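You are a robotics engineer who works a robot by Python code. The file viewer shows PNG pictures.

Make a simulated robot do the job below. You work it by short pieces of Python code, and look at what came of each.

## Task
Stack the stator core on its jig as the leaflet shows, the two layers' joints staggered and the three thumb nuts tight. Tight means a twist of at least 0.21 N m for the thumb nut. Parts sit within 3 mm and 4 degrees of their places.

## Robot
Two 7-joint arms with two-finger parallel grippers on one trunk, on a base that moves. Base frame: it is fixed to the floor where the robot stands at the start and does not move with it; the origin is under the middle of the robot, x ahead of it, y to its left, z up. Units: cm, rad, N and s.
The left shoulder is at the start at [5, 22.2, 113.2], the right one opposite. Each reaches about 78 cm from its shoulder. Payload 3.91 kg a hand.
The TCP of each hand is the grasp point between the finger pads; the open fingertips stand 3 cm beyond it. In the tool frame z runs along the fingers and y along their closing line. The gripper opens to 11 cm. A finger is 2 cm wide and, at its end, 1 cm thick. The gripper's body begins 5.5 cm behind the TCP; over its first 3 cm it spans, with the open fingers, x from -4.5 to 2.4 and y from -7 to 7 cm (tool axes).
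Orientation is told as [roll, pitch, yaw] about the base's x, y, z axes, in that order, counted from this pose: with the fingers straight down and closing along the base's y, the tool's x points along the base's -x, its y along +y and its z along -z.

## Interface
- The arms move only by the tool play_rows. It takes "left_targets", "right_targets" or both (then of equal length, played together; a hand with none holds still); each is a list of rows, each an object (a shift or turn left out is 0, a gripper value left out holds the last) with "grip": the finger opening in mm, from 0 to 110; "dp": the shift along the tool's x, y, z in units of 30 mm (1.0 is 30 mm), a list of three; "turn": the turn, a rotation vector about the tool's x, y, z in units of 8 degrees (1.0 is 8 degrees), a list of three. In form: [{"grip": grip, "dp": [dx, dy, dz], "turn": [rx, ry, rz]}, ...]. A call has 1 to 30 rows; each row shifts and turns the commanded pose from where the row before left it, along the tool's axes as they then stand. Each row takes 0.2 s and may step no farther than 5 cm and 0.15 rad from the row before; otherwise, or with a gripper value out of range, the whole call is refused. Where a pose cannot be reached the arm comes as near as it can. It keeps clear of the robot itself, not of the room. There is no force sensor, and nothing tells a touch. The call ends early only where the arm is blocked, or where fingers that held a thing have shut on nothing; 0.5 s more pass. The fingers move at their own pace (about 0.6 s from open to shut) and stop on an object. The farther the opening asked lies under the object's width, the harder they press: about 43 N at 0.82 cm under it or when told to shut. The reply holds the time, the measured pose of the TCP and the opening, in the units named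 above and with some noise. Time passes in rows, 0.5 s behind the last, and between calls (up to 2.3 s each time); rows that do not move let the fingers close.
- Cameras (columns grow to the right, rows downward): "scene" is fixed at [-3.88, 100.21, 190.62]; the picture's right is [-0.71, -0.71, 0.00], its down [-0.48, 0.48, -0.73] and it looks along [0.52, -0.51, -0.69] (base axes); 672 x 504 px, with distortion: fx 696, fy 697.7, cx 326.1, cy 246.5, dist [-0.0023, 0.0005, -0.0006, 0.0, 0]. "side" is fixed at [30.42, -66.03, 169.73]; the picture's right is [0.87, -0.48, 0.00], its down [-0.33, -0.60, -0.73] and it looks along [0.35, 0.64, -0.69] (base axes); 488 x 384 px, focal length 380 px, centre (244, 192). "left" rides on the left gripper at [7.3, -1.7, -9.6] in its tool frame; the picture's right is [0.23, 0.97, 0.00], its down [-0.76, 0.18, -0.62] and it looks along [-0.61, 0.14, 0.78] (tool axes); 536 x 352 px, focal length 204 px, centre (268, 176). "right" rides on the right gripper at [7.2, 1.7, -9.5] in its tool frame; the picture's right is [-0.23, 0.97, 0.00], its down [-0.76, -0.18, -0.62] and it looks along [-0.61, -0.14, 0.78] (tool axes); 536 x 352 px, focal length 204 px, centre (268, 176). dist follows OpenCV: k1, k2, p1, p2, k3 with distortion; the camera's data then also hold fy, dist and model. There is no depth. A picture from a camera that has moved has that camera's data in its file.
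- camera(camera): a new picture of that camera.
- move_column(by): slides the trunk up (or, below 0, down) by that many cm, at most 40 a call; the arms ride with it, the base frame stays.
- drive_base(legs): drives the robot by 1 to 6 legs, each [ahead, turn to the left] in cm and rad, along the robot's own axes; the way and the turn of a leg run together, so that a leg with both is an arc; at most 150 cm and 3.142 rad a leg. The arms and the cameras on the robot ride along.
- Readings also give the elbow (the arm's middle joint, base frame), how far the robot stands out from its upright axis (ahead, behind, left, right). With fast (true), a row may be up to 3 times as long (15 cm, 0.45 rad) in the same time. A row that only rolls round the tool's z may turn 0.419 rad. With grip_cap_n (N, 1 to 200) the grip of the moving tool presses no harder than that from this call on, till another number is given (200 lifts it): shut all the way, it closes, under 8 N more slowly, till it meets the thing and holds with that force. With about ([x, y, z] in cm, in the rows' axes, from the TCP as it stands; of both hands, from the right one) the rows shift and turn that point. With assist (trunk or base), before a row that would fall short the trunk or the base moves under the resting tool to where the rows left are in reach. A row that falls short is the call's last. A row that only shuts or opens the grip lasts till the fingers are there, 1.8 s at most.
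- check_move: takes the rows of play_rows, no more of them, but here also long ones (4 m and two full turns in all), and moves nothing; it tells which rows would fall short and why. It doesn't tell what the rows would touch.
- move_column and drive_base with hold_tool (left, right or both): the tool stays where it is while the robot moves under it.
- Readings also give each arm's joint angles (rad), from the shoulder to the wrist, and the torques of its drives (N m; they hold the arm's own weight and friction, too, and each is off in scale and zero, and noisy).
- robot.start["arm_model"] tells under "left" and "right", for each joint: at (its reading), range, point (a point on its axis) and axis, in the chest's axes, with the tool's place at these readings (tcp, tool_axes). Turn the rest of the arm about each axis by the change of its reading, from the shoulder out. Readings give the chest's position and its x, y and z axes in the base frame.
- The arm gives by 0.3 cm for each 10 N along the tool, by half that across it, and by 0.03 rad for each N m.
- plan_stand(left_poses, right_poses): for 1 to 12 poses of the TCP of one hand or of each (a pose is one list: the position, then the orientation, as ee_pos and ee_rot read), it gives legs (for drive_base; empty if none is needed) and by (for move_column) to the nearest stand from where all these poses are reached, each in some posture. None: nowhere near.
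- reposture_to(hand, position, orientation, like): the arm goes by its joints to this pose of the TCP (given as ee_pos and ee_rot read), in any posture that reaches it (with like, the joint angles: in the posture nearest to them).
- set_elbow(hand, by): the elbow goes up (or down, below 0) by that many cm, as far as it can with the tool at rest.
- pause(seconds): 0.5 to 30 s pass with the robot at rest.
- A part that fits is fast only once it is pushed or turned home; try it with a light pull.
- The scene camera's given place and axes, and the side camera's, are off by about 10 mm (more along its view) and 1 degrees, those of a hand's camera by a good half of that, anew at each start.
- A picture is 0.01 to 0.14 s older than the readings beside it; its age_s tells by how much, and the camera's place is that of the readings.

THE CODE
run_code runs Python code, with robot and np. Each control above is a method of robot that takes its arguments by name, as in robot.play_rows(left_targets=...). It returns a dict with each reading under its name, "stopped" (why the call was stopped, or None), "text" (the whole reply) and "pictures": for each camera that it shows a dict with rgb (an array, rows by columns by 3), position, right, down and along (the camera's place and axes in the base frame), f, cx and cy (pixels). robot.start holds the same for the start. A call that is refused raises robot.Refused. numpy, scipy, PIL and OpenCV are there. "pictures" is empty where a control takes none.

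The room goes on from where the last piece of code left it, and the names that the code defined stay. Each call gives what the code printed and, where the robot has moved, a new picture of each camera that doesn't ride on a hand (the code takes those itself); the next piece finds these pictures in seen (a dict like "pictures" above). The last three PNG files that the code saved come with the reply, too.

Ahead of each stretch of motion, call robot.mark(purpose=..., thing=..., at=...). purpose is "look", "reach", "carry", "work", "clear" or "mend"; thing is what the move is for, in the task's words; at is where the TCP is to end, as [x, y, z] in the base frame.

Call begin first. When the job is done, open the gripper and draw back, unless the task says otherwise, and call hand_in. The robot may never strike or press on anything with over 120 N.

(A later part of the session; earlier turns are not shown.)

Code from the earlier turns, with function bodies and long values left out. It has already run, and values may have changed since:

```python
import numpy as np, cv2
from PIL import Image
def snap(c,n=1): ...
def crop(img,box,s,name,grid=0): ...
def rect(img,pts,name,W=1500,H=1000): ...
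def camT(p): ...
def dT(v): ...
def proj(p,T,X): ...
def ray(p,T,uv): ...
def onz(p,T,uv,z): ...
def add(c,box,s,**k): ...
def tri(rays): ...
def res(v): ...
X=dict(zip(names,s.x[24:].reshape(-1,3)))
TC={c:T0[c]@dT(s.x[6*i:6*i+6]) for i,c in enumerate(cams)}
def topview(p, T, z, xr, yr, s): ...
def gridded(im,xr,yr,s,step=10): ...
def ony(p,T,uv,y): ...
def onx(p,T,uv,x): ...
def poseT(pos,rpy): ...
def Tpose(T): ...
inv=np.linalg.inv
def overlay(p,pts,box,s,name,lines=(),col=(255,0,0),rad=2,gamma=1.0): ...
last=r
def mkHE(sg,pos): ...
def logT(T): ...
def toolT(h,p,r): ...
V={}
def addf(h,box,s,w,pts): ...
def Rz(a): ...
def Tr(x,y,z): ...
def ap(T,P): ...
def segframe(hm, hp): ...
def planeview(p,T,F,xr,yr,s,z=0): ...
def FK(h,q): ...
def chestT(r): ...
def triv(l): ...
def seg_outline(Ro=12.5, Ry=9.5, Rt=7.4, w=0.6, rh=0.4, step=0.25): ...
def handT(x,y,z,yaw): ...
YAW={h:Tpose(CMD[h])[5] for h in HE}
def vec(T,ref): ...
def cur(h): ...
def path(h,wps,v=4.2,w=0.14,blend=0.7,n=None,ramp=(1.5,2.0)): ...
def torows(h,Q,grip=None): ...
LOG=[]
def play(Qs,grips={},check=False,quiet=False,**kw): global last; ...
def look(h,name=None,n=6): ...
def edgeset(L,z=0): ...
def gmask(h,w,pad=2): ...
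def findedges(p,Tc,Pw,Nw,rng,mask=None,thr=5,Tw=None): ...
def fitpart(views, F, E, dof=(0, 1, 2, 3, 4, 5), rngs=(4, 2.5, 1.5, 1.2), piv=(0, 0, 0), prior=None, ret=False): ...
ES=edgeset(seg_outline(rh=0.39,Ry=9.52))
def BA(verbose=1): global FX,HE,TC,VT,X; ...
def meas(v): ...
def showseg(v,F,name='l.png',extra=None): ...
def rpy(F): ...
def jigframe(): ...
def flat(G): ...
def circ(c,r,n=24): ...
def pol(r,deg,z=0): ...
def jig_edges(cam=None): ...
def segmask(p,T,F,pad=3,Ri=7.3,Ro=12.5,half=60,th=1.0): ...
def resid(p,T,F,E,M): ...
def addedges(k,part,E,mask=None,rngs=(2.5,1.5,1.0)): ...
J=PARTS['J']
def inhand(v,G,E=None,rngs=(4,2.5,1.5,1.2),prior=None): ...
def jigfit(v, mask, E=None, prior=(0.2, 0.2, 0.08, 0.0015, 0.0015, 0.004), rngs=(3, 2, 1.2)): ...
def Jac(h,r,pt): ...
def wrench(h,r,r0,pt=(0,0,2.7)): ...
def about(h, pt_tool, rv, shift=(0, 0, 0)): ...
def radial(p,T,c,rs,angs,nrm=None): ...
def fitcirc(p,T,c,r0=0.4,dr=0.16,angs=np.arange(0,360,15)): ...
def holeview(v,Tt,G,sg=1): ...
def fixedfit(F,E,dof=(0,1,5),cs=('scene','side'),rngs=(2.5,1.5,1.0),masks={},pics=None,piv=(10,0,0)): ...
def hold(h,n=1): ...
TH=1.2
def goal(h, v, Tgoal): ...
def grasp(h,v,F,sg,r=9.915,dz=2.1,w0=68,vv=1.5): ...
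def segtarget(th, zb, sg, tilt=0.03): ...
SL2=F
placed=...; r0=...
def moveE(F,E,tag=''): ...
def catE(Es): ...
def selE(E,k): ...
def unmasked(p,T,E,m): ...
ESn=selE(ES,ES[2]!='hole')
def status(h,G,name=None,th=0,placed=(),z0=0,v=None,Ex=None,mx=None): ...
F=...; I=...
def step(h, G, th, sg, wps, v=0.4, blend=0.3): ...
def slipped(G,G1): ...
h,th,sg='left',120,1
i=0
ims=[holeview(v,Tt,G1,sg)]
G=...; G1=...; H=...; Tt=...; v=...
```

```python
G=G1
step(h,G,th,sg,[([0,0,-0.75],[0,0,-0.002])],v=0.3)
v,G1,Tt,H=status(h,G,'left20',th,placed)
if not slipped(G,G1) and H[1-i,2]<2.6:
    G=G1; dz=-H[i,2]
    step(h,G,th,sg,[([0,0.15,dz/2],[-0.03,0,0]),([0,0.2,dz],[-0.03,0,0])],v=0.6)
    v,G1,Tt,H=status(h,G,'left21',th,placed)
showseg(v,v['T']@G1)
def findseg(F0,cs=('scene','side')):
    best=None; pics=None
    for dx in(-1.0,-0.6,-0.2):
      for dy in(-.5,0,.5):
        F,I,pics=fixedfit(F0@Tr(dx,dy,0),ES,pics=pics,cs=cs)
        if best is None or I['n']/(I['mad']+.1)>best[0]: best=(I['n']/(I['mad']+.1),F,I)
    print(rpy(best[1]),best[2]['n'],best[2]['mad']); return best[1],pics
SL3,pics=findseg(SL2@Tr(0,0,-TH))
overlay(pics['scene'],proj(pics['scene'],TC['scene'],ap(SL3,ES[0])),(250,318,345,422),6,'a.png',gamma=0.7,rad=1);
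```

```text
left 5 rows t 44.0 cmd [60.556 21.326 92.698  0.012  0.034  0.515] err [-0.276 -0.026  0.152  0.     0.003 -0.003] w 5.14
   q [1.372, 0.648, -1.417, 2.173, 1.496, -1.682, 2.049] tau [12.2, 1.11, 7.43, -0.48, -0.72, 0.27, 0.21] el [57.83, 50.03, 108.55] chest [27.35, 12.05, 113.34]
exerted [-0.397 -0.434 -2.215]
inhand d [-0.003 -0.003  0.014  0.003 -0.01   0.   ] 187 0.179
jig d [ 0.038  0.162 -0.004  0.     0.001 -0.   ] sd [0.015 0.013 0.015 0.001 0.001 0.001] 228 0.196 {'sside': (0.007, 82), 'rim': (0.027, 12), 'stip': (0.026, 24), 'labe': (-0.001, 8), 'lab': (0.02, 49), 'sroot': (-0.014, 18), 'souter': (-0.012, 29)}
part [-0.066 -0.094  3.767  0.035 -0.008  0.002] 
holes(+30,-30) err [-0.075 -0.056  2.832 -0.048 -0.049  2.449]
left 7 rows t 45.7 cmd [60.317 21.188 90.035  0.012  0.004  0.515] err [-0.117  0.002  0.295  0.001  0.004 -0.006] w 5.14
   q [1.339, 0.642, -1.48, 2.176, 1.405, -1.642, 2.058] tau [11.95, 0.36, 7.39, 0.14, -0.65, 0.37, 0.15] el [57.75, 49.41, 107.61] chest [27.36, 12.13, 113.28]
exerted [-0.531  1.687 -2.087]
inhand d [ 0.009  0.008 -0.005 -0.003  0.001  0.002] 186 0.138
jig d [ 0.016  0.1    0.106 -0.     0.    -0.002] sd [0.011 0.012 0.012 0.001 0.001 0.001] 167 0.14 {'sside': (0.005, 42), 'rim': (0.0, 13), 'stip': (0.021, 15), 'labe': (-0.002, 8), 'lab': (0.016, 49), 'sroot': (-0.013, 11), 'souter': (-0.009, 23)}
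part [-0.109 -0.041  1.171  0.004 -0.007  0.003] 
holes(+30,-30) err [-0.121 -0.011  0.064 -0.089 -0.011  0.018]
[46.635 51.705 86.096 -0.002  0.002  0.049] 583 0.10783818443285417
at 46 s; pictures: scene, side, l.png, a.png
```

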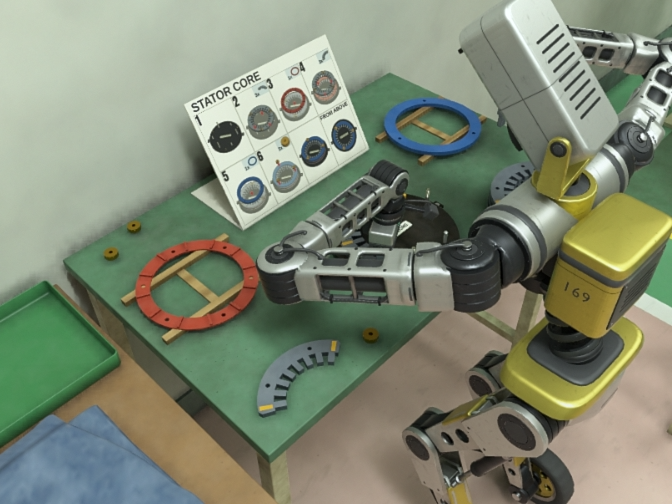

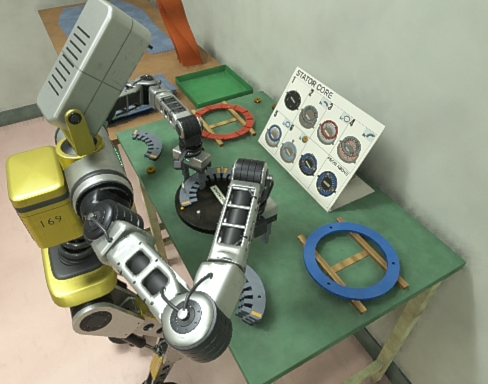

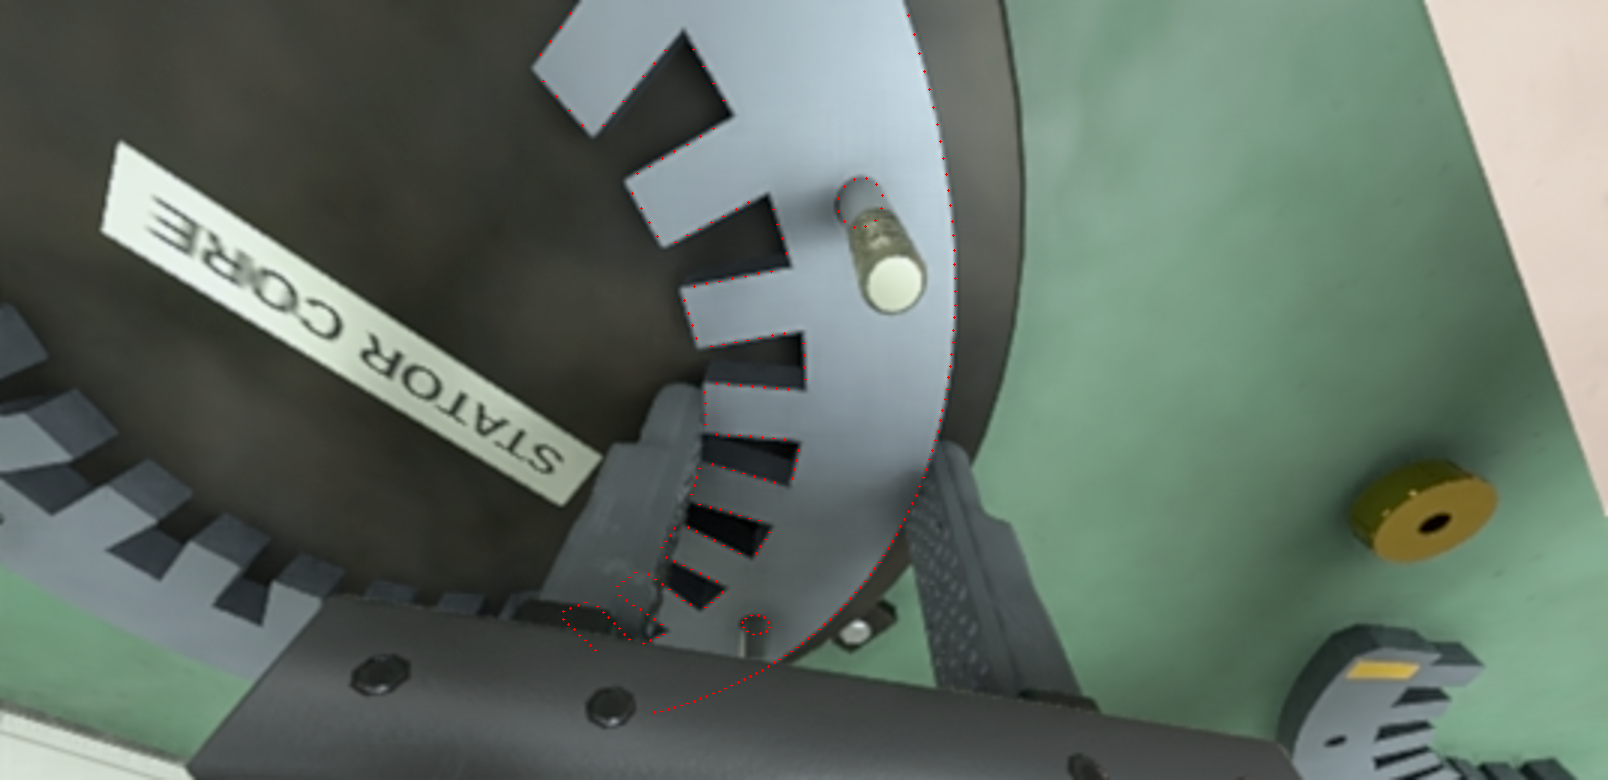

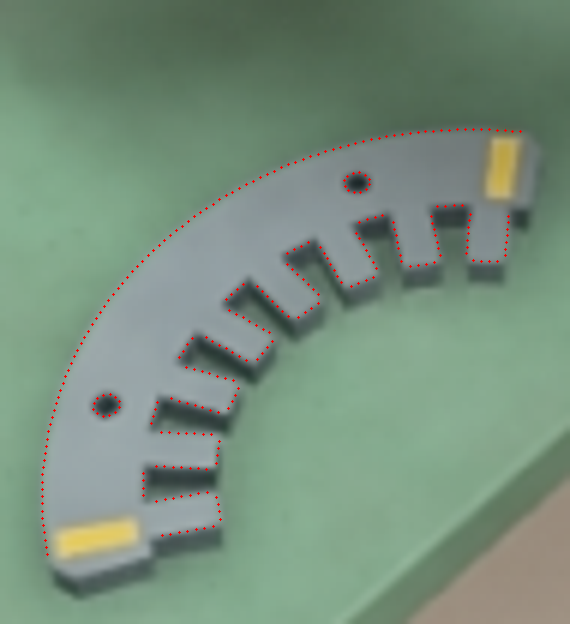

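```python
def yawof(F): return np.arctan2(F[1,0],F[0,0])
def level(F,piv=(10,0,0)):
    c=ap(F,piv)[0]; return Tr(*c)@Rz(yawof(F))@Tr(*(-np.array(piv,float)))
def fetch(h,F,yaw,done,thing,w0=68,r=9.915,name=None,E=None,dz=5.0):
    c=cur(h); robot.mark(purpose='clear',thing=done,at=[float(c[0]),float(c[1]),99.0])
    play({h:hold(h)},{h:w0},quiet=True)
    g=ap(F,[r,0,0])[0]
    robot.mark(purpose='reach',thing=thing,at=[float(g[0]),float(g[1]),float(g[2]+2.1)])
    up=np.r_[c[:2],100,0,0,c[5]]; pre=np.array([g[0]+0.1,g[1],g[2]+dz,0.002,0,yaw])
    play({h:path(h,[up,np.r_[pre[:2],max(97,pre[2]+2),pre[3:]],pre],blend=0.5,ramp=(2,3))})
    v=look(h,name); T=v['T']@HE[h]
    F,I=fitpart([(v['p'],T,gmask(h,v['w']))],F,ES if E is None else E,piv=(10,0,0),prior=[1,1,1,.002,.002,.1]); print(I['x'],I['n'],I['mad'])
    return v,F,I
SL3=level(SL3)
v,F,I=fetch('left',SL3,yawof(SL3)-np.pi/2,'second segment of the lower layer','third segment of the lower layer',name='left22')
showseg(v,F)
if np.abs(I['x'][:3]).max()<0.3 and I['mad']<0.25:
    v,G=grasp('left',v,F,-1,dz=2.12)
    G=flat(G); c=cur('left')
    hov=vec(J@segtarget(-120,6.4,1)@inv(G),-3.6)+[0.08,0.05,0.05,0,-0.002,0]
    Q=path('left',[np.r_[c[:2],98.5,c[3:]],hov+[0,0,2,0,0,0],hov],v=3.8,ramp=(3,3),blend=0.5); print(len(Q),play({'left':Q},check=True))
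```

```text
left 21 rows t 51.1 cmd [56.638 52.193 91.08   0.002  0.    -1.522] err [-0.058 -0.053  0.1   -0.    -0.002 -0.003] w 6.84
   q [1.211, 1.759, -1.372, 2.215, 1.531, -1.405, -1.031] tau [3.08, 3.79, 4.95, -0.49, -0.05, 0.04, 0.05] el [30.38, 63.77, 115.11] chest [27.49, 12.13, 113.26]
[-0.067  0.017 -0.021 -0.001  0.002  0.002] 258 0.12775252463646702
left 5 rows t 53.0 cmd [56.54  52.216 88.127  0.     0.002 -1.519] err [-0.14  -0.096  0.073  0.002 -0.002 -0.006] w 5.13
   q [1.155, 1.74, -1.428, 2.197, 1.468, -1.312, -1.021] tau [3.48, 4.02, 4.82, 0.19, 0.01, 0.04, 0.12] el [30.92, 63.87, 114.44] chest [27.49, 12.12, 113.26]
inhand d [ 0.072 -0.024 -0.056 -0.001  0.01  -0.   ] 189 0.155
grip point in tool [-0.011  0.007  2.203]
22 every row is in reach
at 53 s; pictures: scene, side, l.png
```

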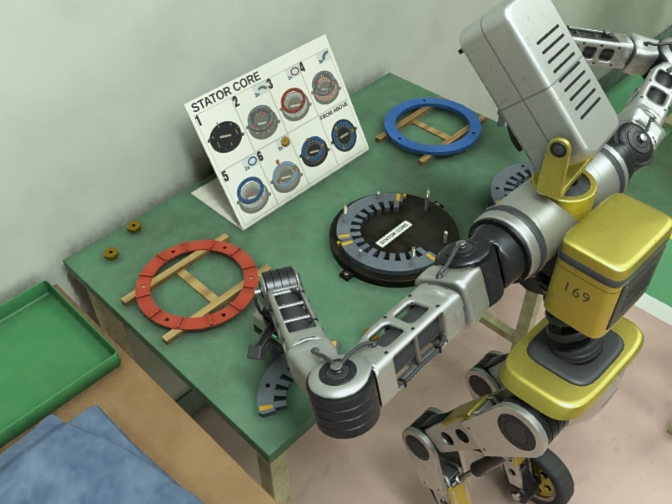

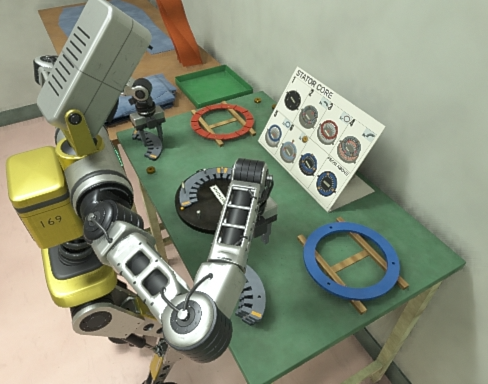

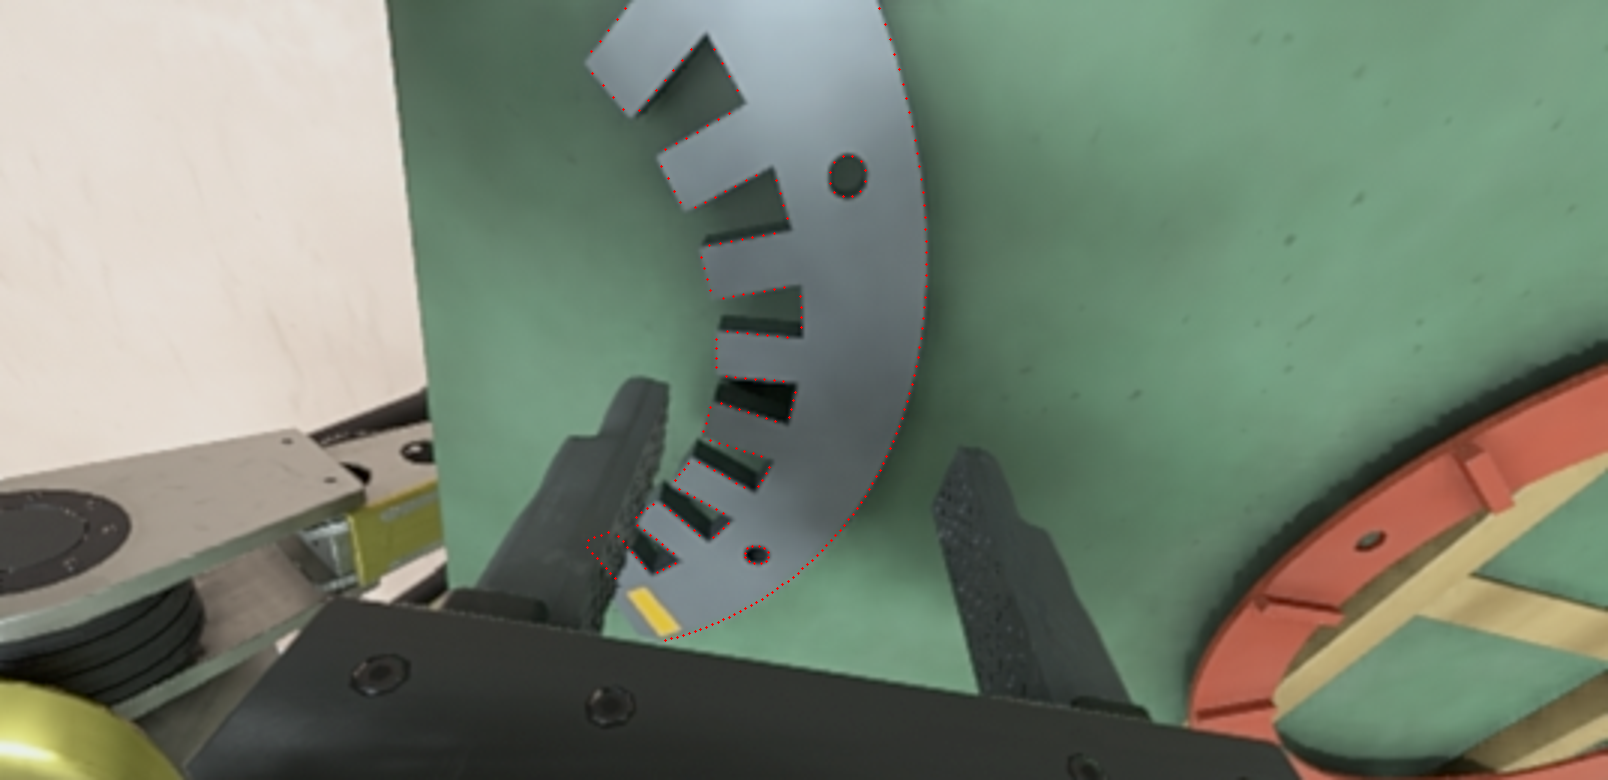

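```python
robot.mark(purpose='carry',thing='third segment of the lower layer',at=[float(hov[0]),float(hov[1]),90.3])
play({'left':Q}); r0=last
placed=[Tr(0,0,1.16),Rz(np.radians(120))@Tr(0,0,1.16)]
h,th,sg='left',-120,1; i=0
v,G,Tt,H=status('left',G,'left23',th,placed)
showseg(v,v['T']@G,extra=ap(v['T']@inv(Tt),v['E'][0][v['I']['M'][0][0]]))
def studview(v,Tt,deg,name='a.png'):
    T=Tt@HE[v['c']]; c=proj(v['p'],T,pol(11,deg,5.78))[0].astype(int); box=(c[0]-20,c[1]-16,c[0]+20,c[1]+24)
    a=overlay(v['p'],proj(v['p'],T,np.vstack([circ(pol(11,deg,5.78),0.32),circ(pol(11,deg,5.68),0.4)])),box,14,None,rad=1,gamma=0.6)
    Image.fromarray(np.hstack([a,overlay(v['p'],[],box,14,None,gamma=0.6)])).save(name)
studview(v,Tt,th+30)
```

```text
left 22 rows t 57.8 cmd [59.984  4.02  96.647 -0.     0.028 -3.669] err [-0.024  0.03   0.033 -0.002 -0.002 -0.001] w 5.13
   q [1.501, 0.042, -1.435, 1.78, 1.504, -1.707, -1.918] tau [12.79, -0.96, 7.7, -0.2, -0.22, 0.06, 0.13] el [62.78, 32.96, 111.67] chest [27.48, 12.1, 113.59]
inhand d [-0.001 -0.007 -0.005  0.     0.014 -0.001] 187 0.205
jig d [ 0.087 -0.003  0.022 -0.002 -0.    -0.   ] sd [0.012 0.019 0.028 0.001 0.001 0.001] 313 0.195 {'sside': (0.027, 121), 'stip': (0.071, 40), 'labe': (0.04, 8), 'lab': (0.004, 47), 'sroot': (0.016, 25), 'souter': (0.005, 66)}
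part [-0.059 -0.058  7.735  0.025  0.017  0.   ] 
holes(+30,-30) err [-0.069 -0.044  6.509 -0.073 -0.04   6.235]
at 58 s; pictures: scene, side, l.png, a.png
```

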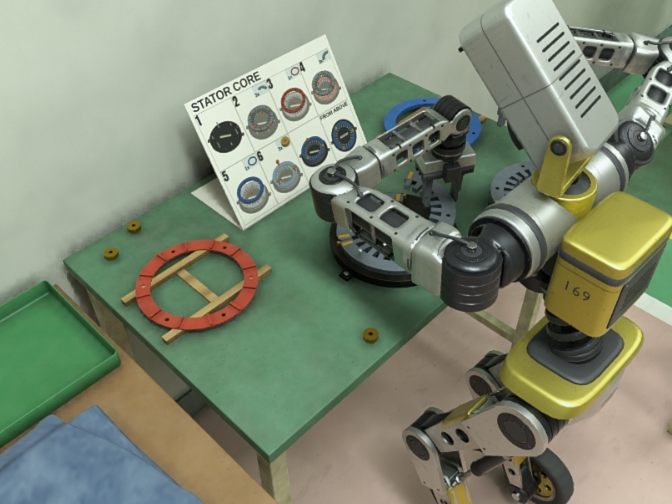

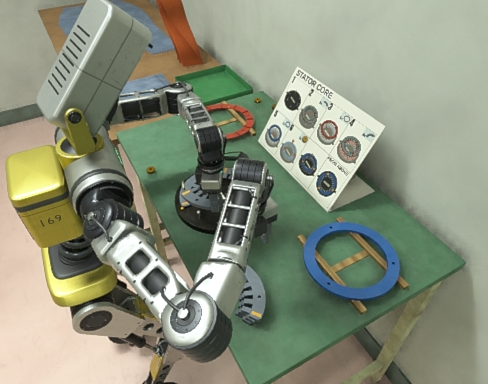

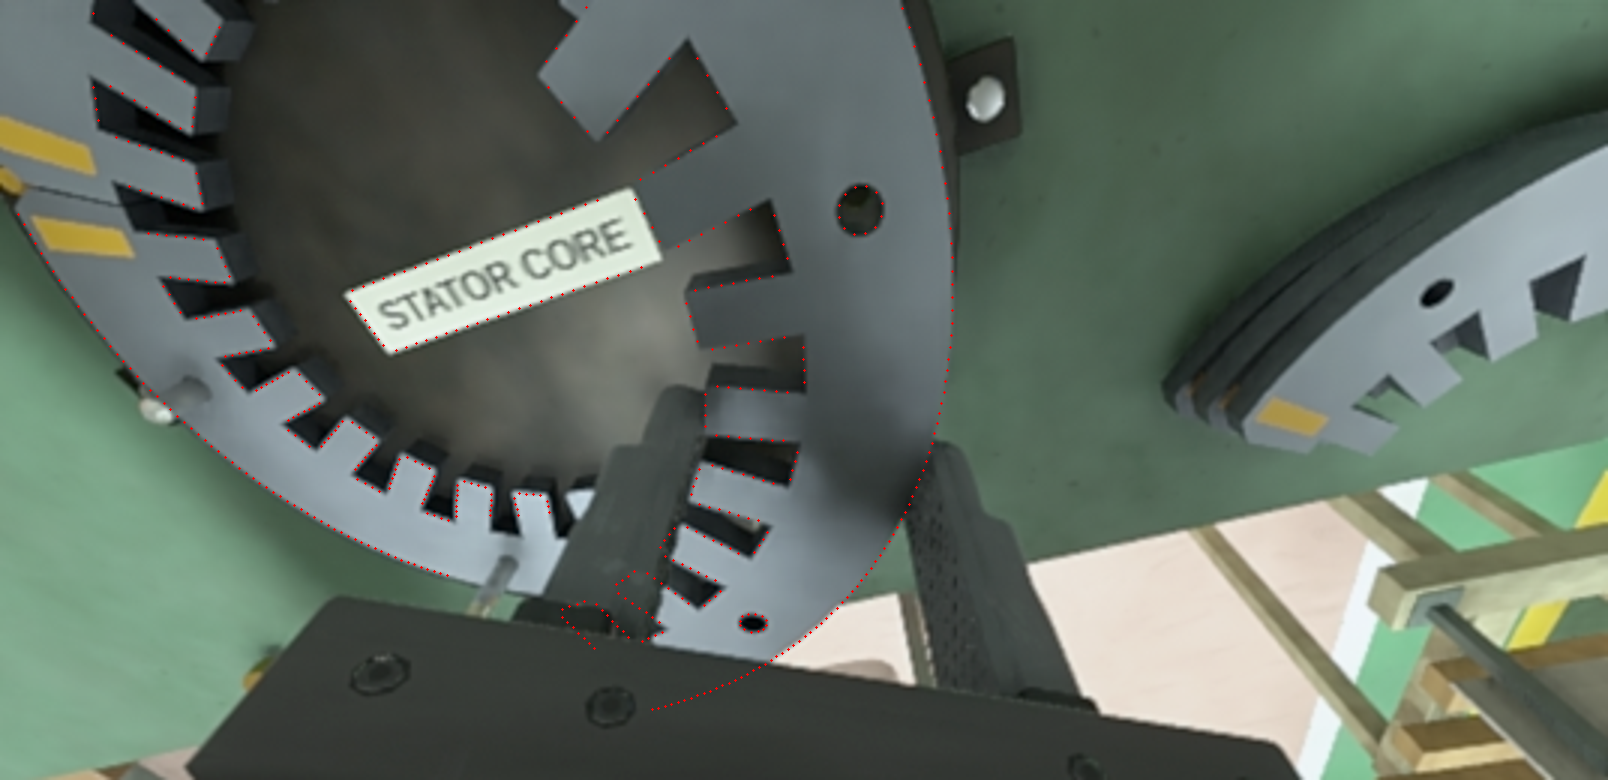

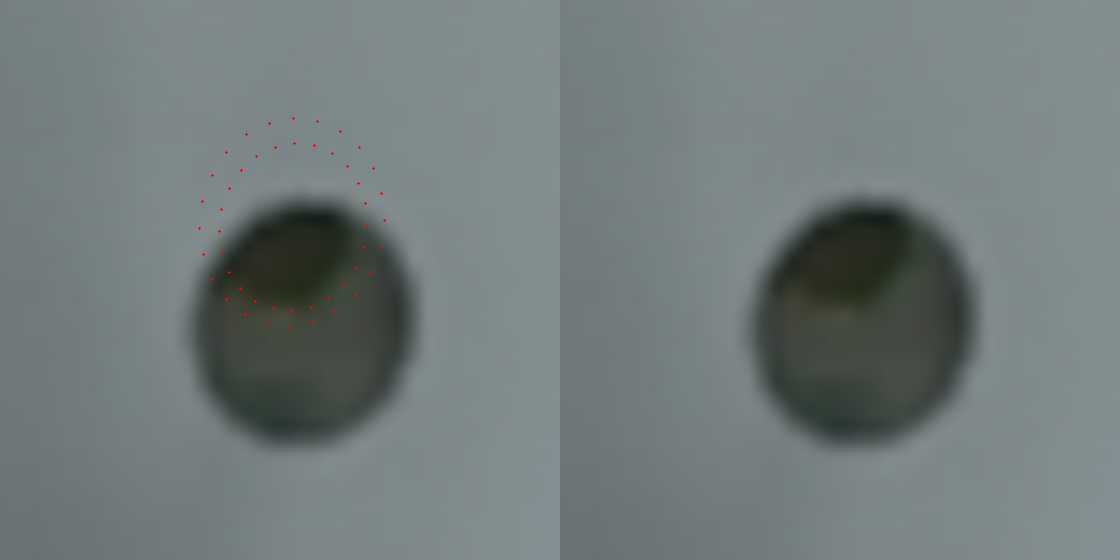

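```python
def insert(h,G,Tt,H,th,sg,dxy,placed,z0=0,yaw0=0.001,pitch0=0.004,st=None,zs=(5.3,3.45,2.7)):
    st=st or status; i=0 if sg==1 else 1; Rt=Rz(-np.radians(th)); e=rpy(Rt@Tt@G)
    rv=[sg*0.03-e[3],pitch0-e[4],yaw0-e[5]]
    step(h,G,th,sg,[([*dxy,-0.3],rv),([*dxy,zs[0]-H[i,2]],rv)])
    v,G1,Tt,H=st(h,G,None,th,placed)
    if slipped(G,G1) or H[i,2]>zs[0]+0.22: return False,v,G1,Tt,H
    G=G1; e=rpy(Rt@Tt@G); rv=[0,0,0.6*(yaw0-e[5])]
    step(h,G,th,sg,[([0,-0.28*sg,-0.7],rv),([0,-0.28*sg,zs[1]-H[i,2]],rv)],v=0.45)
    v,G1,Tt,H=st(h,G,None,th,placed)
    if slipped(G,G1) or H[i,2]>zs[1]+0.22: return False,v,G1,Tt,H
    G=G1; e=rpy(Rt@Tt@G)
    step(h,G,th,sg,[([0,0,zs[2]-H[i,2]],[0,0,0.8*(yaw0-e[5])])],v=0.3)
    v,G1,Tt,H=st(h,G,None,th,placed)
    if slipped(G,G1) or H[1-i,2]>2.6: return False,v,G1,Tt,H
    G=G1; dz=z0-H[i,2]+0.03; rv=[-0.03*sg,0,0]
    step(h,G,th,sg,[([0,0.15*sg,dz/2],rv),([0,0.2*sg,dz],rv)],v=0.6)
    v,G1,Tt,H=st(h,G,None,th,placed)
    return abs(H[:,2].mean()-z0)<0.2,v,G1,Tt,H
ok,v,G,Tt,H=insert(h,G,Tt,H,th,sg,(0.03,0.05),placed); print(ok)
showseg(v,v['T']@G)
```

```text
left 5 rows t 59.1 cmd [60.015  4.001 95.414  0.013  0.033 -3.668] err [-0.135 -0.121  0.026  0.001 -0.001 -0.001] w 5.12
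   q [1.473, 0.052, -1.456, 1.787, 1.473, -1.677, -1.92] tau [12.93, -0.89, 8.18, 0.79, -0.18, 0.05, 0.15] el [62.38, 32.87, 111.03] chest [27.48, 12.09, 113.58]
exerted [-0.577 -3.072  1.525]
inhand d [ 0.002 -0.001  0.001  0.     0.001 -0.   ] 184 0.193
jig d [-0.008 -0.016  0.094 -0.003  0.    -0.001] sd [0.011 0.015 0.028 0.001 0.001 0.001] 299 0.226 {'sside': (0.025, 116), 'stip': (0.061, 36), 'labe': (0.019, 15), 'lab': (0.003, 50), 'sroot': (0.029, 25), 'souter': (0.012, 51)}
part [0.019 0.001 6.253 0.031 0.003 0.002] 
holes(+30,-30) err [0.008 0.033 5.19  0.025 0.038 4.85 ]
left 6 rows t 60.6 cmd [59.774  4.143 93.674  0.013  0.033 -3.668] err [-0.024 -0.073  0.006 -0.     0.006  0.002] w 5.12
   q [1.447, 0.059, -1.485, 1.799, 1.435, -1.651, -1.911] tau [11.58, -1.46, 7.44, 1.66, 0.88, 0.01, -0.01] el [62.59, 33.35, 109.93] chest [27.51, 12.09, 113.59]
exerted [-0.213 -6.281  0.399]
inhand d [ 0.     0.004  0.006 -0.002 -0.002  0.   ] 184 0.181
jig d [-0.022  0.015  0.024 -0.005 -0.    -0.001] sd [0.01  0.011 0.023 0.001 0.001 0.001] 267 0.17 {'sside': (0.02, 103), 'rim': (0.032, 4), 'stip': (0.06, 36), 'labe': (0.004, 16), 'lab': (0.001, 50), 'sroot': (0.032, 20), 'souter': (0.011, 32)}
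part [-0.004 -0.165  4.584  0.036  0.005  0.006] 
holes(+30,-30) err [-0.038 -0.09   3.537  0.025 -0.083  3.138]
left 5 rows t 61.8 cmd [59.784  4.163 92.837  0.013  0.033 -3.672] err [ 0.026 -0.063  0.003 -0.002  0.003  0.004] w 5.12
   q [1.431, 0.059, -1.501, 1.796, 1.419, -1.639, -1.916] tau [11.63, -1.43, 7.53, 1.28, 0.69, 0.17, 0.01] el [62.51, 33.31, 109.72] chest [27.5, 12.09, 113.59]
exerted [ 0.165 -4.767  0.075]
inhand d [-0.005  0.001  0.012  0.002 -0.004  0.   ] 185 0.149
jig d [-0.037  0.035  0.055 -0.003  0.    -0.003] sd [0.01  0.015 0.02  0.001 0.001 0.001] 252 0.18 {'sside': (0.019, 89), 'rim': (0.029, 6), 'stip': (0.058, 36), 'labe': (-0.003, 16), 'lab': (0.002, 50), 'sroot': (0.022, 20), 'souter': (0.014, 29)}
part [-0.027 -0.131  3.715  0.035  0.001  0.005] 
holes(+30,-30) err [-0.052 -0.07   2.702 -0.003 -0.063  2.313]
left 6 rows t 63.3 cmd [60.027  4.022 90.33   0.013  0.003 -3.672] err [-0.137  0.118 -0.     0.002  0.001  0.001] w 5.12
   q [1.388, 0.054, -1.539, 1.756, 1.396, -1.609, -1.951] tau [13.12, -1.69, 8.05, 0.91, 0.05, -0.1, 0.06] el [62.23, 32.84, 108.28] chest [27.47, 12.09, 113.59]
exerted [ 0.516 -3.012  2.534]
inhand d [ 0.005  0.002  0.009  0.    -0.007  0.002] 187 0.159
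jig d [ 0.032  0.121 -0.002  0.     0.001 -0.001] sd [0.01  0.01  0.014 0.001 0.002 0.001] 176 0.147 {'sside': (0.015, 43), 'rim': (0.012, 9), 'stip': (0.07, 17), 'labe': (0.001, 16), 'lab': (-0.0, 50), 'sroot': (0.024, 11), 'souter': (0.016, 24)}
part [ 0.027 -0.046  1.11   0.006 -0.011  0.002] 
holes(+30,-30) err [ 0.024 -0.028  0.049  0.042 -0.028 -0.017]
True
at 63 s; pictures: scene, side, l.png
```

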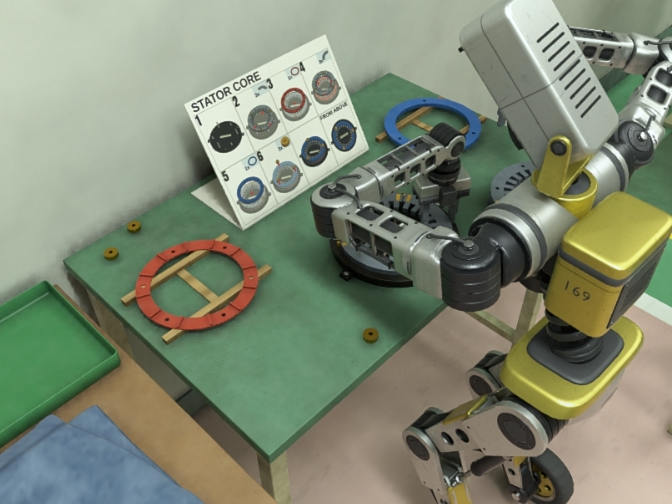

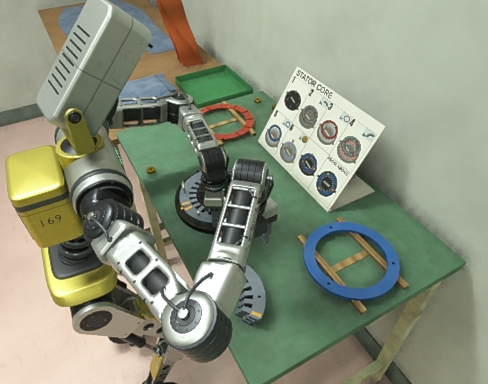

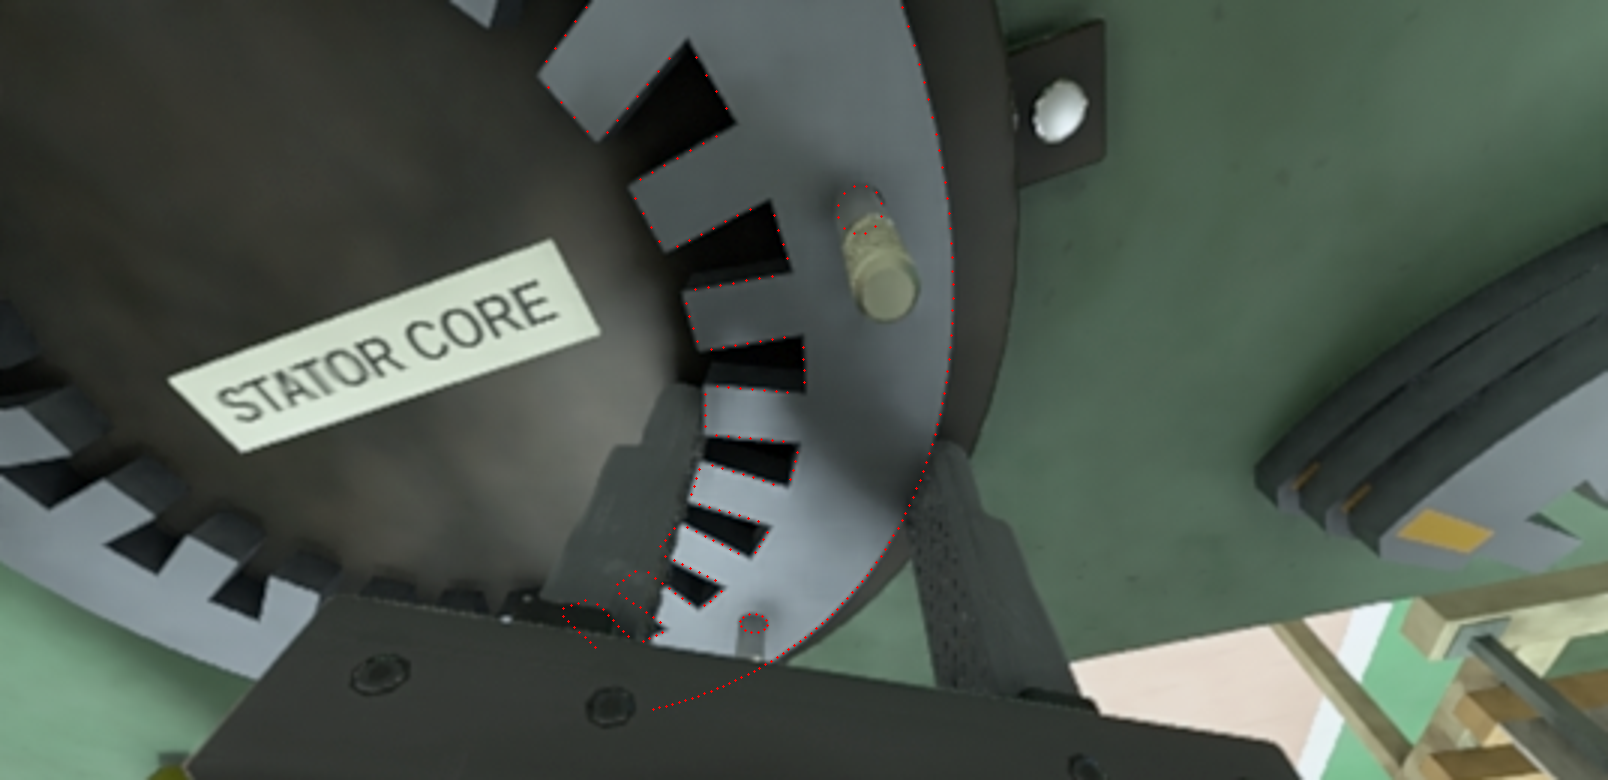

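```python
def ringframe(names,angs):
    Pn=np.array([X[k] for k in names]); c=Pn.mean(0)
    a=np.angle(np.mean([np.exp(1j*(np.arctan2(*(X[k][:2]-c[:2])[::-1])-np.radians(t))) for k,t in zip(names,angs)]))
    return Tr(*c)@Rz(a)
RR=ringframe(['r0','r1','r2','r3','r4','r5'],[-30,-90,-150,150,90,30]); print(rpy(RR),np.degrees(yawof(RR)))
def ring_edges(cam,t,holes,ribs=True,Ro=12.5,Ri=9.5,both=False):
    a=np.arange(0.75,360,1.5)
    if ribs: a=a[np.abs((a-15+15)%30-15)>4.5]
    a=np.radians(a); u=np.c_[np.cos(a),np.sin(a),0*a]; Es=[]
    for R,s,k in[(Ro,1,'out'),(Ri,-1,'in')]:
        Pm=R*u; N=s*u; face=np.sum((cam-Pm)*N,1)>0
        Es.append((Pm[~face],N[~face],np.array([k+'top']*int((~face).sum()))))
        Es.append((Pm[face]-[0,0,t],N[face],np.array([k+'bot']*int(face.sum()))))
        if both: Es.append((Pm[face],N[face],np.array([k+'crease']*int(face.sum()))))
    for d in holes:
        c=circ(pol(11,d),0.42,16); Es.append((c,-(c-pol(11,d))/0.42,np.array(['hole']*16)))
    return catE(Es)
H6=[30,90,150,210,270,330]
k='left2'; T=inv(RR)@VT[k]; E=ring_edges(T[:3,3],0.4,H6,both=True)
rib=np.array([ap(Rz(np.radians(a)),[[r,y,0.3]])[0] for a in range(15,360,30) for r in(9.5,12.5) for y in(-.2,.2)])
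overlay(V[k]['p'],proj(V[k]['p'],T,np.vstack([E[0],rib])),(366,85,536,260),7,'a.png',col=(0,255,255),rad=1,gamma=0.7)
xr,yr=(68,102),(34,68)
Image.fromarray(gridded(topview(V['left1']['p'],VT['left1'],86.15,xr,yr,25),xr,yr,25,5)).save('b.png')
for r in LOG[12:16]: print(r['t'],r['left_joint torques'],r['left_grip_width'])
```

```text
[84.944 50.932 86.542  0.     0.    -1.745] -99.99232678073543
28.1 [15.64, -0.46, 7.62, 0.95, -0.08, 0.32, 0.11] 5.18
29.3 [12.94, 0.1, 5.6, 0.61, 0.08, 0.21, 0.09] 6.83
32.9 [2.9, 3.43, 5.09, -0.2, -0.07, 0.05, 0.08] 6.83
34.9 [4.0, 2.94, 5.08, -0.09, 0.09, -0.29, 0.11] 5.14
at 63 s; pictures: a.png, b.png
```

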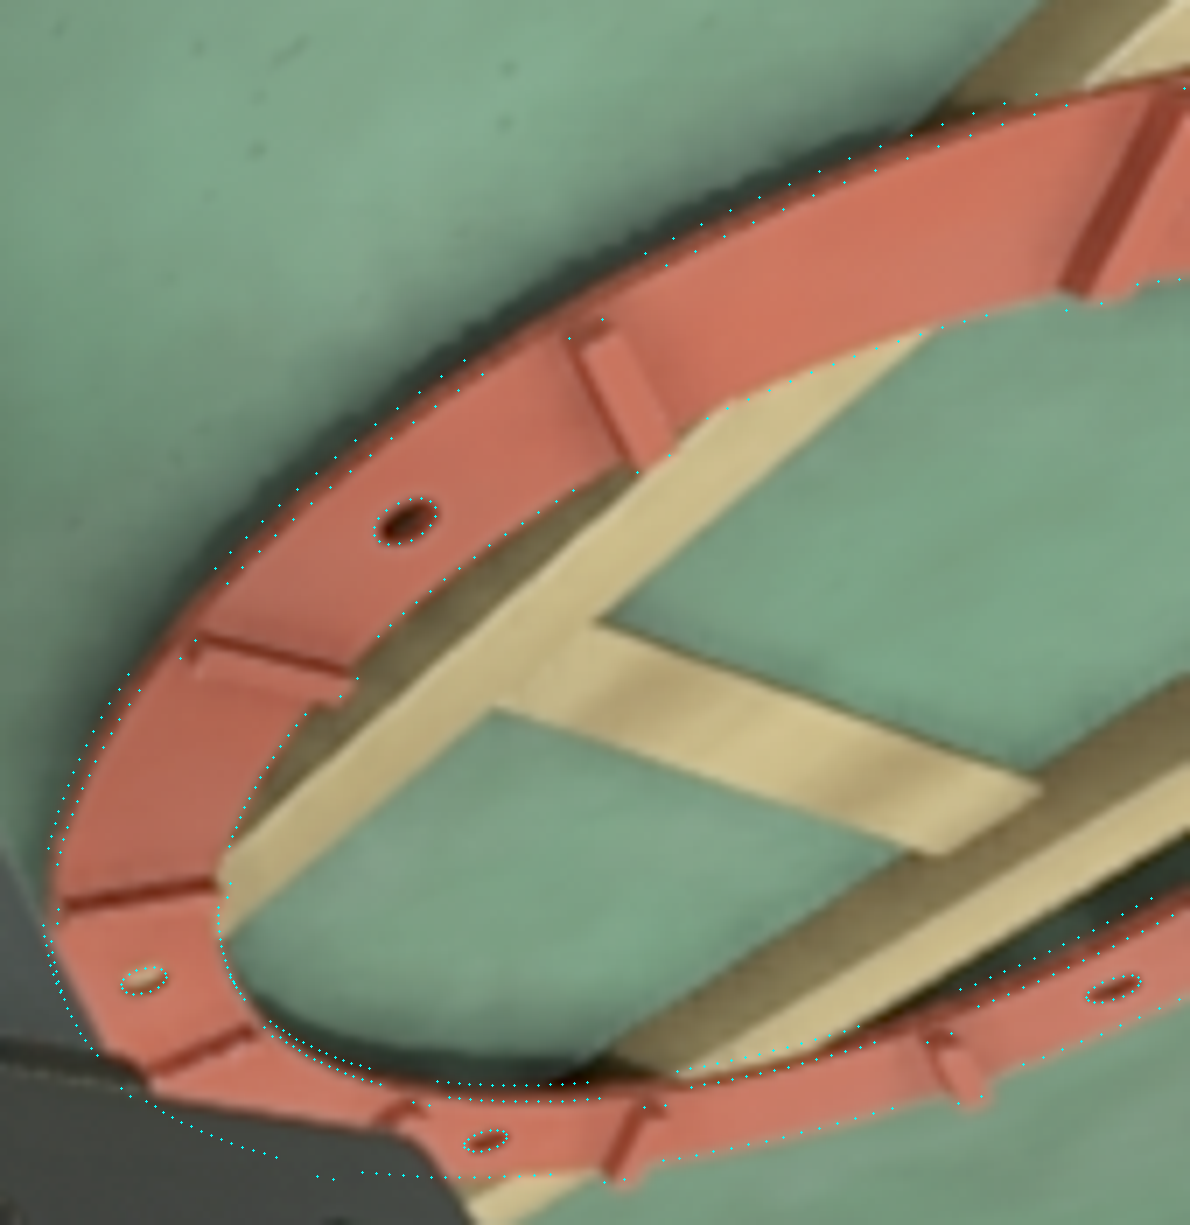

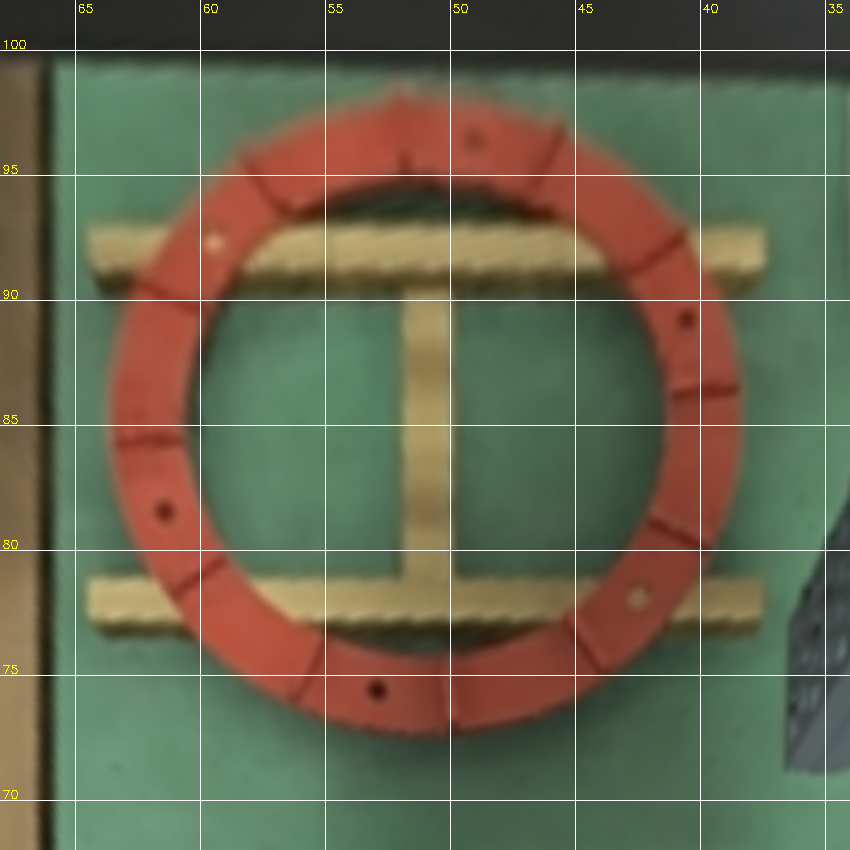

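```python
def fetch(h,F,yaw,done,thing,w0=68,w1=None,r=9.915,name=None,Ef=None,dz=5.0,other=None):
    c=cur(h); robot.mark(purpose='clear',thing=done,at=[float(c[0]),float(c[1]),99.0])
    play({h:hold(h)},{h:w0},quiet=True)
    g=ap(F,[r,0,0])[0]
    robot.mark(purpose='reach',thing=thing,at=[float(g[0]),float(g[1]),float(g[2]+2.1)])
    up=np.r_[c[:2],100,0,0,c[5]]; pre=np.array([g[0]+0.1,g[1],g[2]+dz,0.002,0,yaw])
    Q=path(h,[up,np.r_[pre[:2],max(97,pre[2]+2),pre[3:]],pre],blend=0.5,ramp=(2,3))
    play({h:Q},{h:[w0]*4+[w1 or w0]*(len(Q)-4)})
    v=look(h,name); T=v['T']@HE[h]; E=ES if Ef is None else Ef((inv(F)@T)[:3,3]); v['E']=E
    F,I=fitpart([(v['p'],T,gmask(h,v['w']))],F,E,piv=(10,0,0),prior=[1,1,1,.002,.002,.1]); print(I['x'],I['n'],I['mad'],resid(v['p'],T,F,E,I['M'][0]))
    return v,F,I
EfR=lambda cam: ring_edges(cam,0.3,H6)
v,F,I=fetch('left',RR,yawof(RR)-np.pi/2,'third segment of the lower layer','red spacer ring',w1=48,r=11,name='left24',Ef=EfR)
def showE(v,F,E,name='l.png',ok=None):
    Pm=E[0] if ok is None else E[0][ok]
    overlay(v['p'],proj(v['p'],v['T']@HE[v['c']],ap(F,Pm)),(0,0,536,260),3,name,rad=1,gamma=0.8,col=(0,255,255))
showE(v,F,v['E'],ok=I['M'][0][0])
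```

```text
left 17 rows t 67.7 cmd [83.135 40.099 91.542  0.002  0.    -3.316] err [-0.065 -0.199  0.078  0.001  0.    -0.004] w 4.85
   q [1.443, 0.733, -1.438, 1.208, 1.47, -1.58, -2.822] tau [13.44, 0.69, 5.53, 0.3, -0.06, 0.12, 0.13] el [56.8, 51.96, 110.49] chest [27.41, 12.12, 113.19]
[-0.078 -0.078  0.04  -0.     0.003 -0.   ] 171 0.20960618537155867 {'intop': (-0.061, 21), 'outtop': (-0.007, 61), 'inbot': (-0.057, 36), 'hole': (0.011, 47)}
at 68 s; pictures: scene, side, l.png
```

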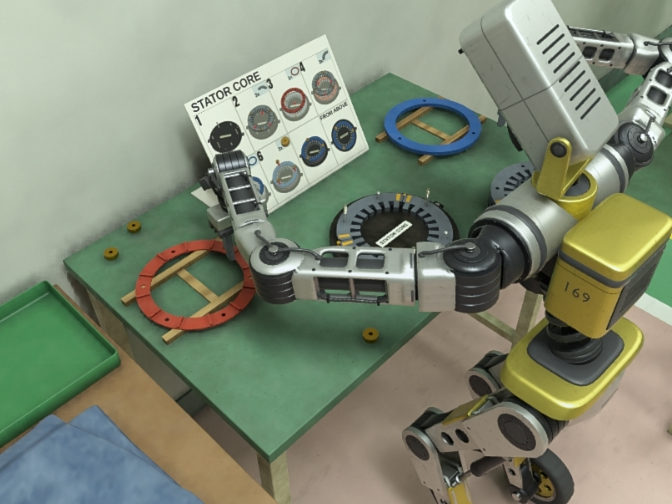

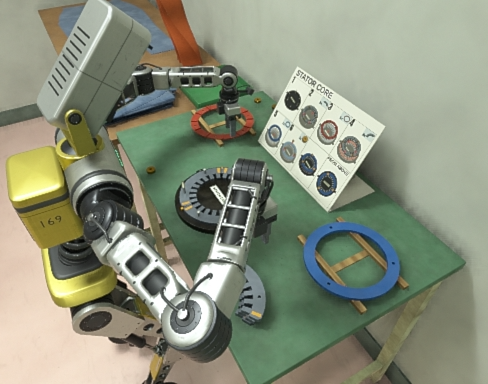

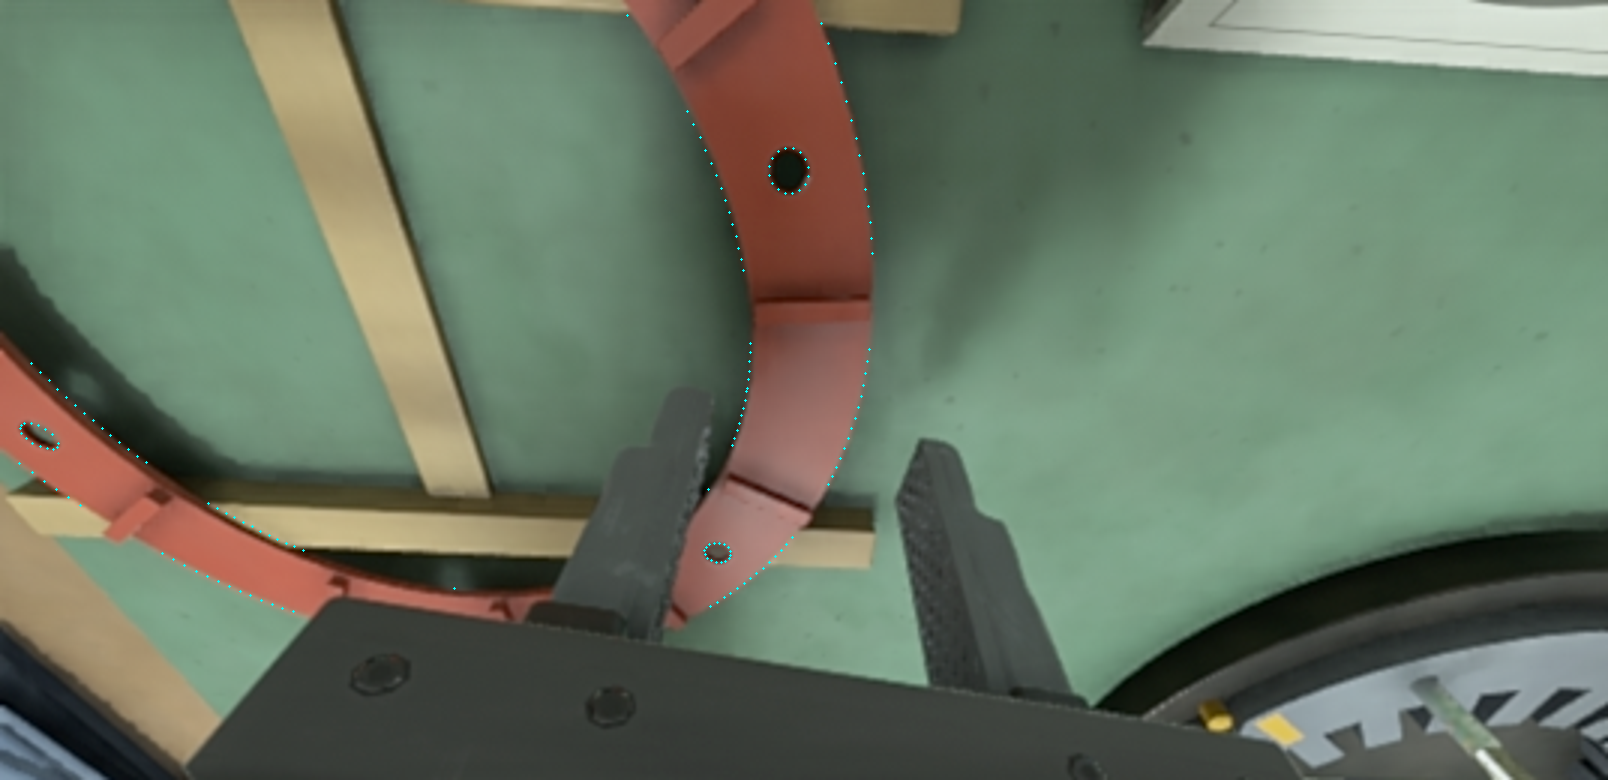

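```python
EfR=lambda cam: ring_edges(cam,0.3,H6,Ri=9.59)
T=v['T']@HE['left']; E=EfR((inv(F)@T)[:3,3])
F,I=fitpart([(v['p'],T,gmask('left',v['w']))],level(F),E,piv=(10,0,0),prior=[1,1,1,.002,.002,.1]); print(I['x'],I['mad'],resid(v['p'],T,F,E,I['M'][0]))
def inhandR(v,G,Ef,rngs=(5,3,1.5,1.2),prior=None):
    h=v['c']; E=Ef((inv(G)@HE[h])[:3,3])
    F,I=fitpart([(v['p'],HE[h],gmask(h,v['w']))],G,E,piv=(11,0,0),rngs=rngs,prior=prior); v['Er']=E; v['okr']=I['M'][0][0]
    print('inhand d',I['x'],'sd',I['sd'],I['n'],round(I['mad'],3),resid(v['p'],HE[h],F,E,I['M'][0])); return F
def graspR(h,v,F,sg,Ef,r=11.02,dz=2.4,w0=48):
    g=ap(F,[r,0,0])[0]
    Q=path(h,[goal(h,v,handT(g[0],g[1],g[2]+dz,yawof(F)+sg*np.pi/2))],v=1.5); Q=np.vstack([Q,Q[-1:]])
    play({h:Q},{h:[w0]*(len(Q)-1)+[0]})
    v=look(h); G=inhandR(v,inv(v['T'])@F,Ef); print('grip point in tool',ap(G,[r,0,0])[0]); return v,G
v,G=graspR('left',v,F,-1,EfR); rg=last; Grest=G; print('at rest',rpy(v['T']@G))
if abs(v['w']-2.9)<0.2:
    robot.mark(purpose='carry',thing='red spacer ring',at=[59.4,3.0,90.9])
    play({'left':path('left',[cur('left')+[0,0,3,0,0,0]],v=1.2)}); print('load',wrench('left',last,rg))
    v=look('left','left25'); G=inhandR(v,G,EfR); print(rpy(v['T']@G))
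showE(v,v['T']@G,v['Er'],ok=v['okr'])
```

```text
[-0.018  0.009  0.033 -0.    -0.001  0.001] 0.1404972538316487 {'intop': (0.006, 21), 'outtop': (0.005, 61), 'inbot': (0.014, 35), 'hole': (0.014, 47)}
left 5 rows t 69.7 cmd [83.051 40.361 88.915 -0.001  0.    -3.313] err [-0.051 -0.051 -0.075  0.001 -0.006  0.002] w 2.95
   q [1.396, 0.728, -1.445, 1.19, 1.447, -1.536, -2.827] tau [13.78, 1.03, 5.13, 0.75, -0.08, 0.09, 0.1] el [56.84, 51.56, 109.52] chest [27.41, 12.11, 113.19]
inhand d [-0.132 -0.028 -0.052 -0.001 -0.002 -0.001] sd [0.011 0.008 0.026 0.002 0.002 0.002] 91 0.101 {'intop': (0.004, 15), 'outtop': (0.001, 42), 'inbot': (-0.022, 18), 'hole': (0.004, 16)}
grip point in tool [0.028 0.009 2.36 ]
at rest [84.892 51.173 86.525 -0.001 -0.003 -1.745]
left 5 rows t 71.0 cmd [83.051 40.361 91.915 -0.001  0.    -3.313] err [-0.051 -0.161  0.095  0.003 -0.004  0.   ] w 2.95
   q [1.442, 0.737, -1.421, 1.208, 1.464, -1.599, -2.82] tau [14.29, 0.89, 5.32, 0.37, -0.1, -0.08, 0.09] el [56.41, 52.49, 110.85] chest [27.42, 12.12, 113.19]
load [ 1.035  0.372  1.089  0.015  0.351 -0.007]
inhand d [ 0.005 -0.008 -0.013  0.002  0.003 -0.   ] sd [0.015 0.011 0.03  0.003 0.002 0.003] 93 0.179 {'intop': (-0.001, 15), 'outtop': (-0.011, 42), 'inbot': (-0.036, 20), 'hole': (-0.005, 16)}
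[84.938 51.06  89.626  0.002 -0.004 -1.746]
at 71 s; pictures: scene, side, l.png
```

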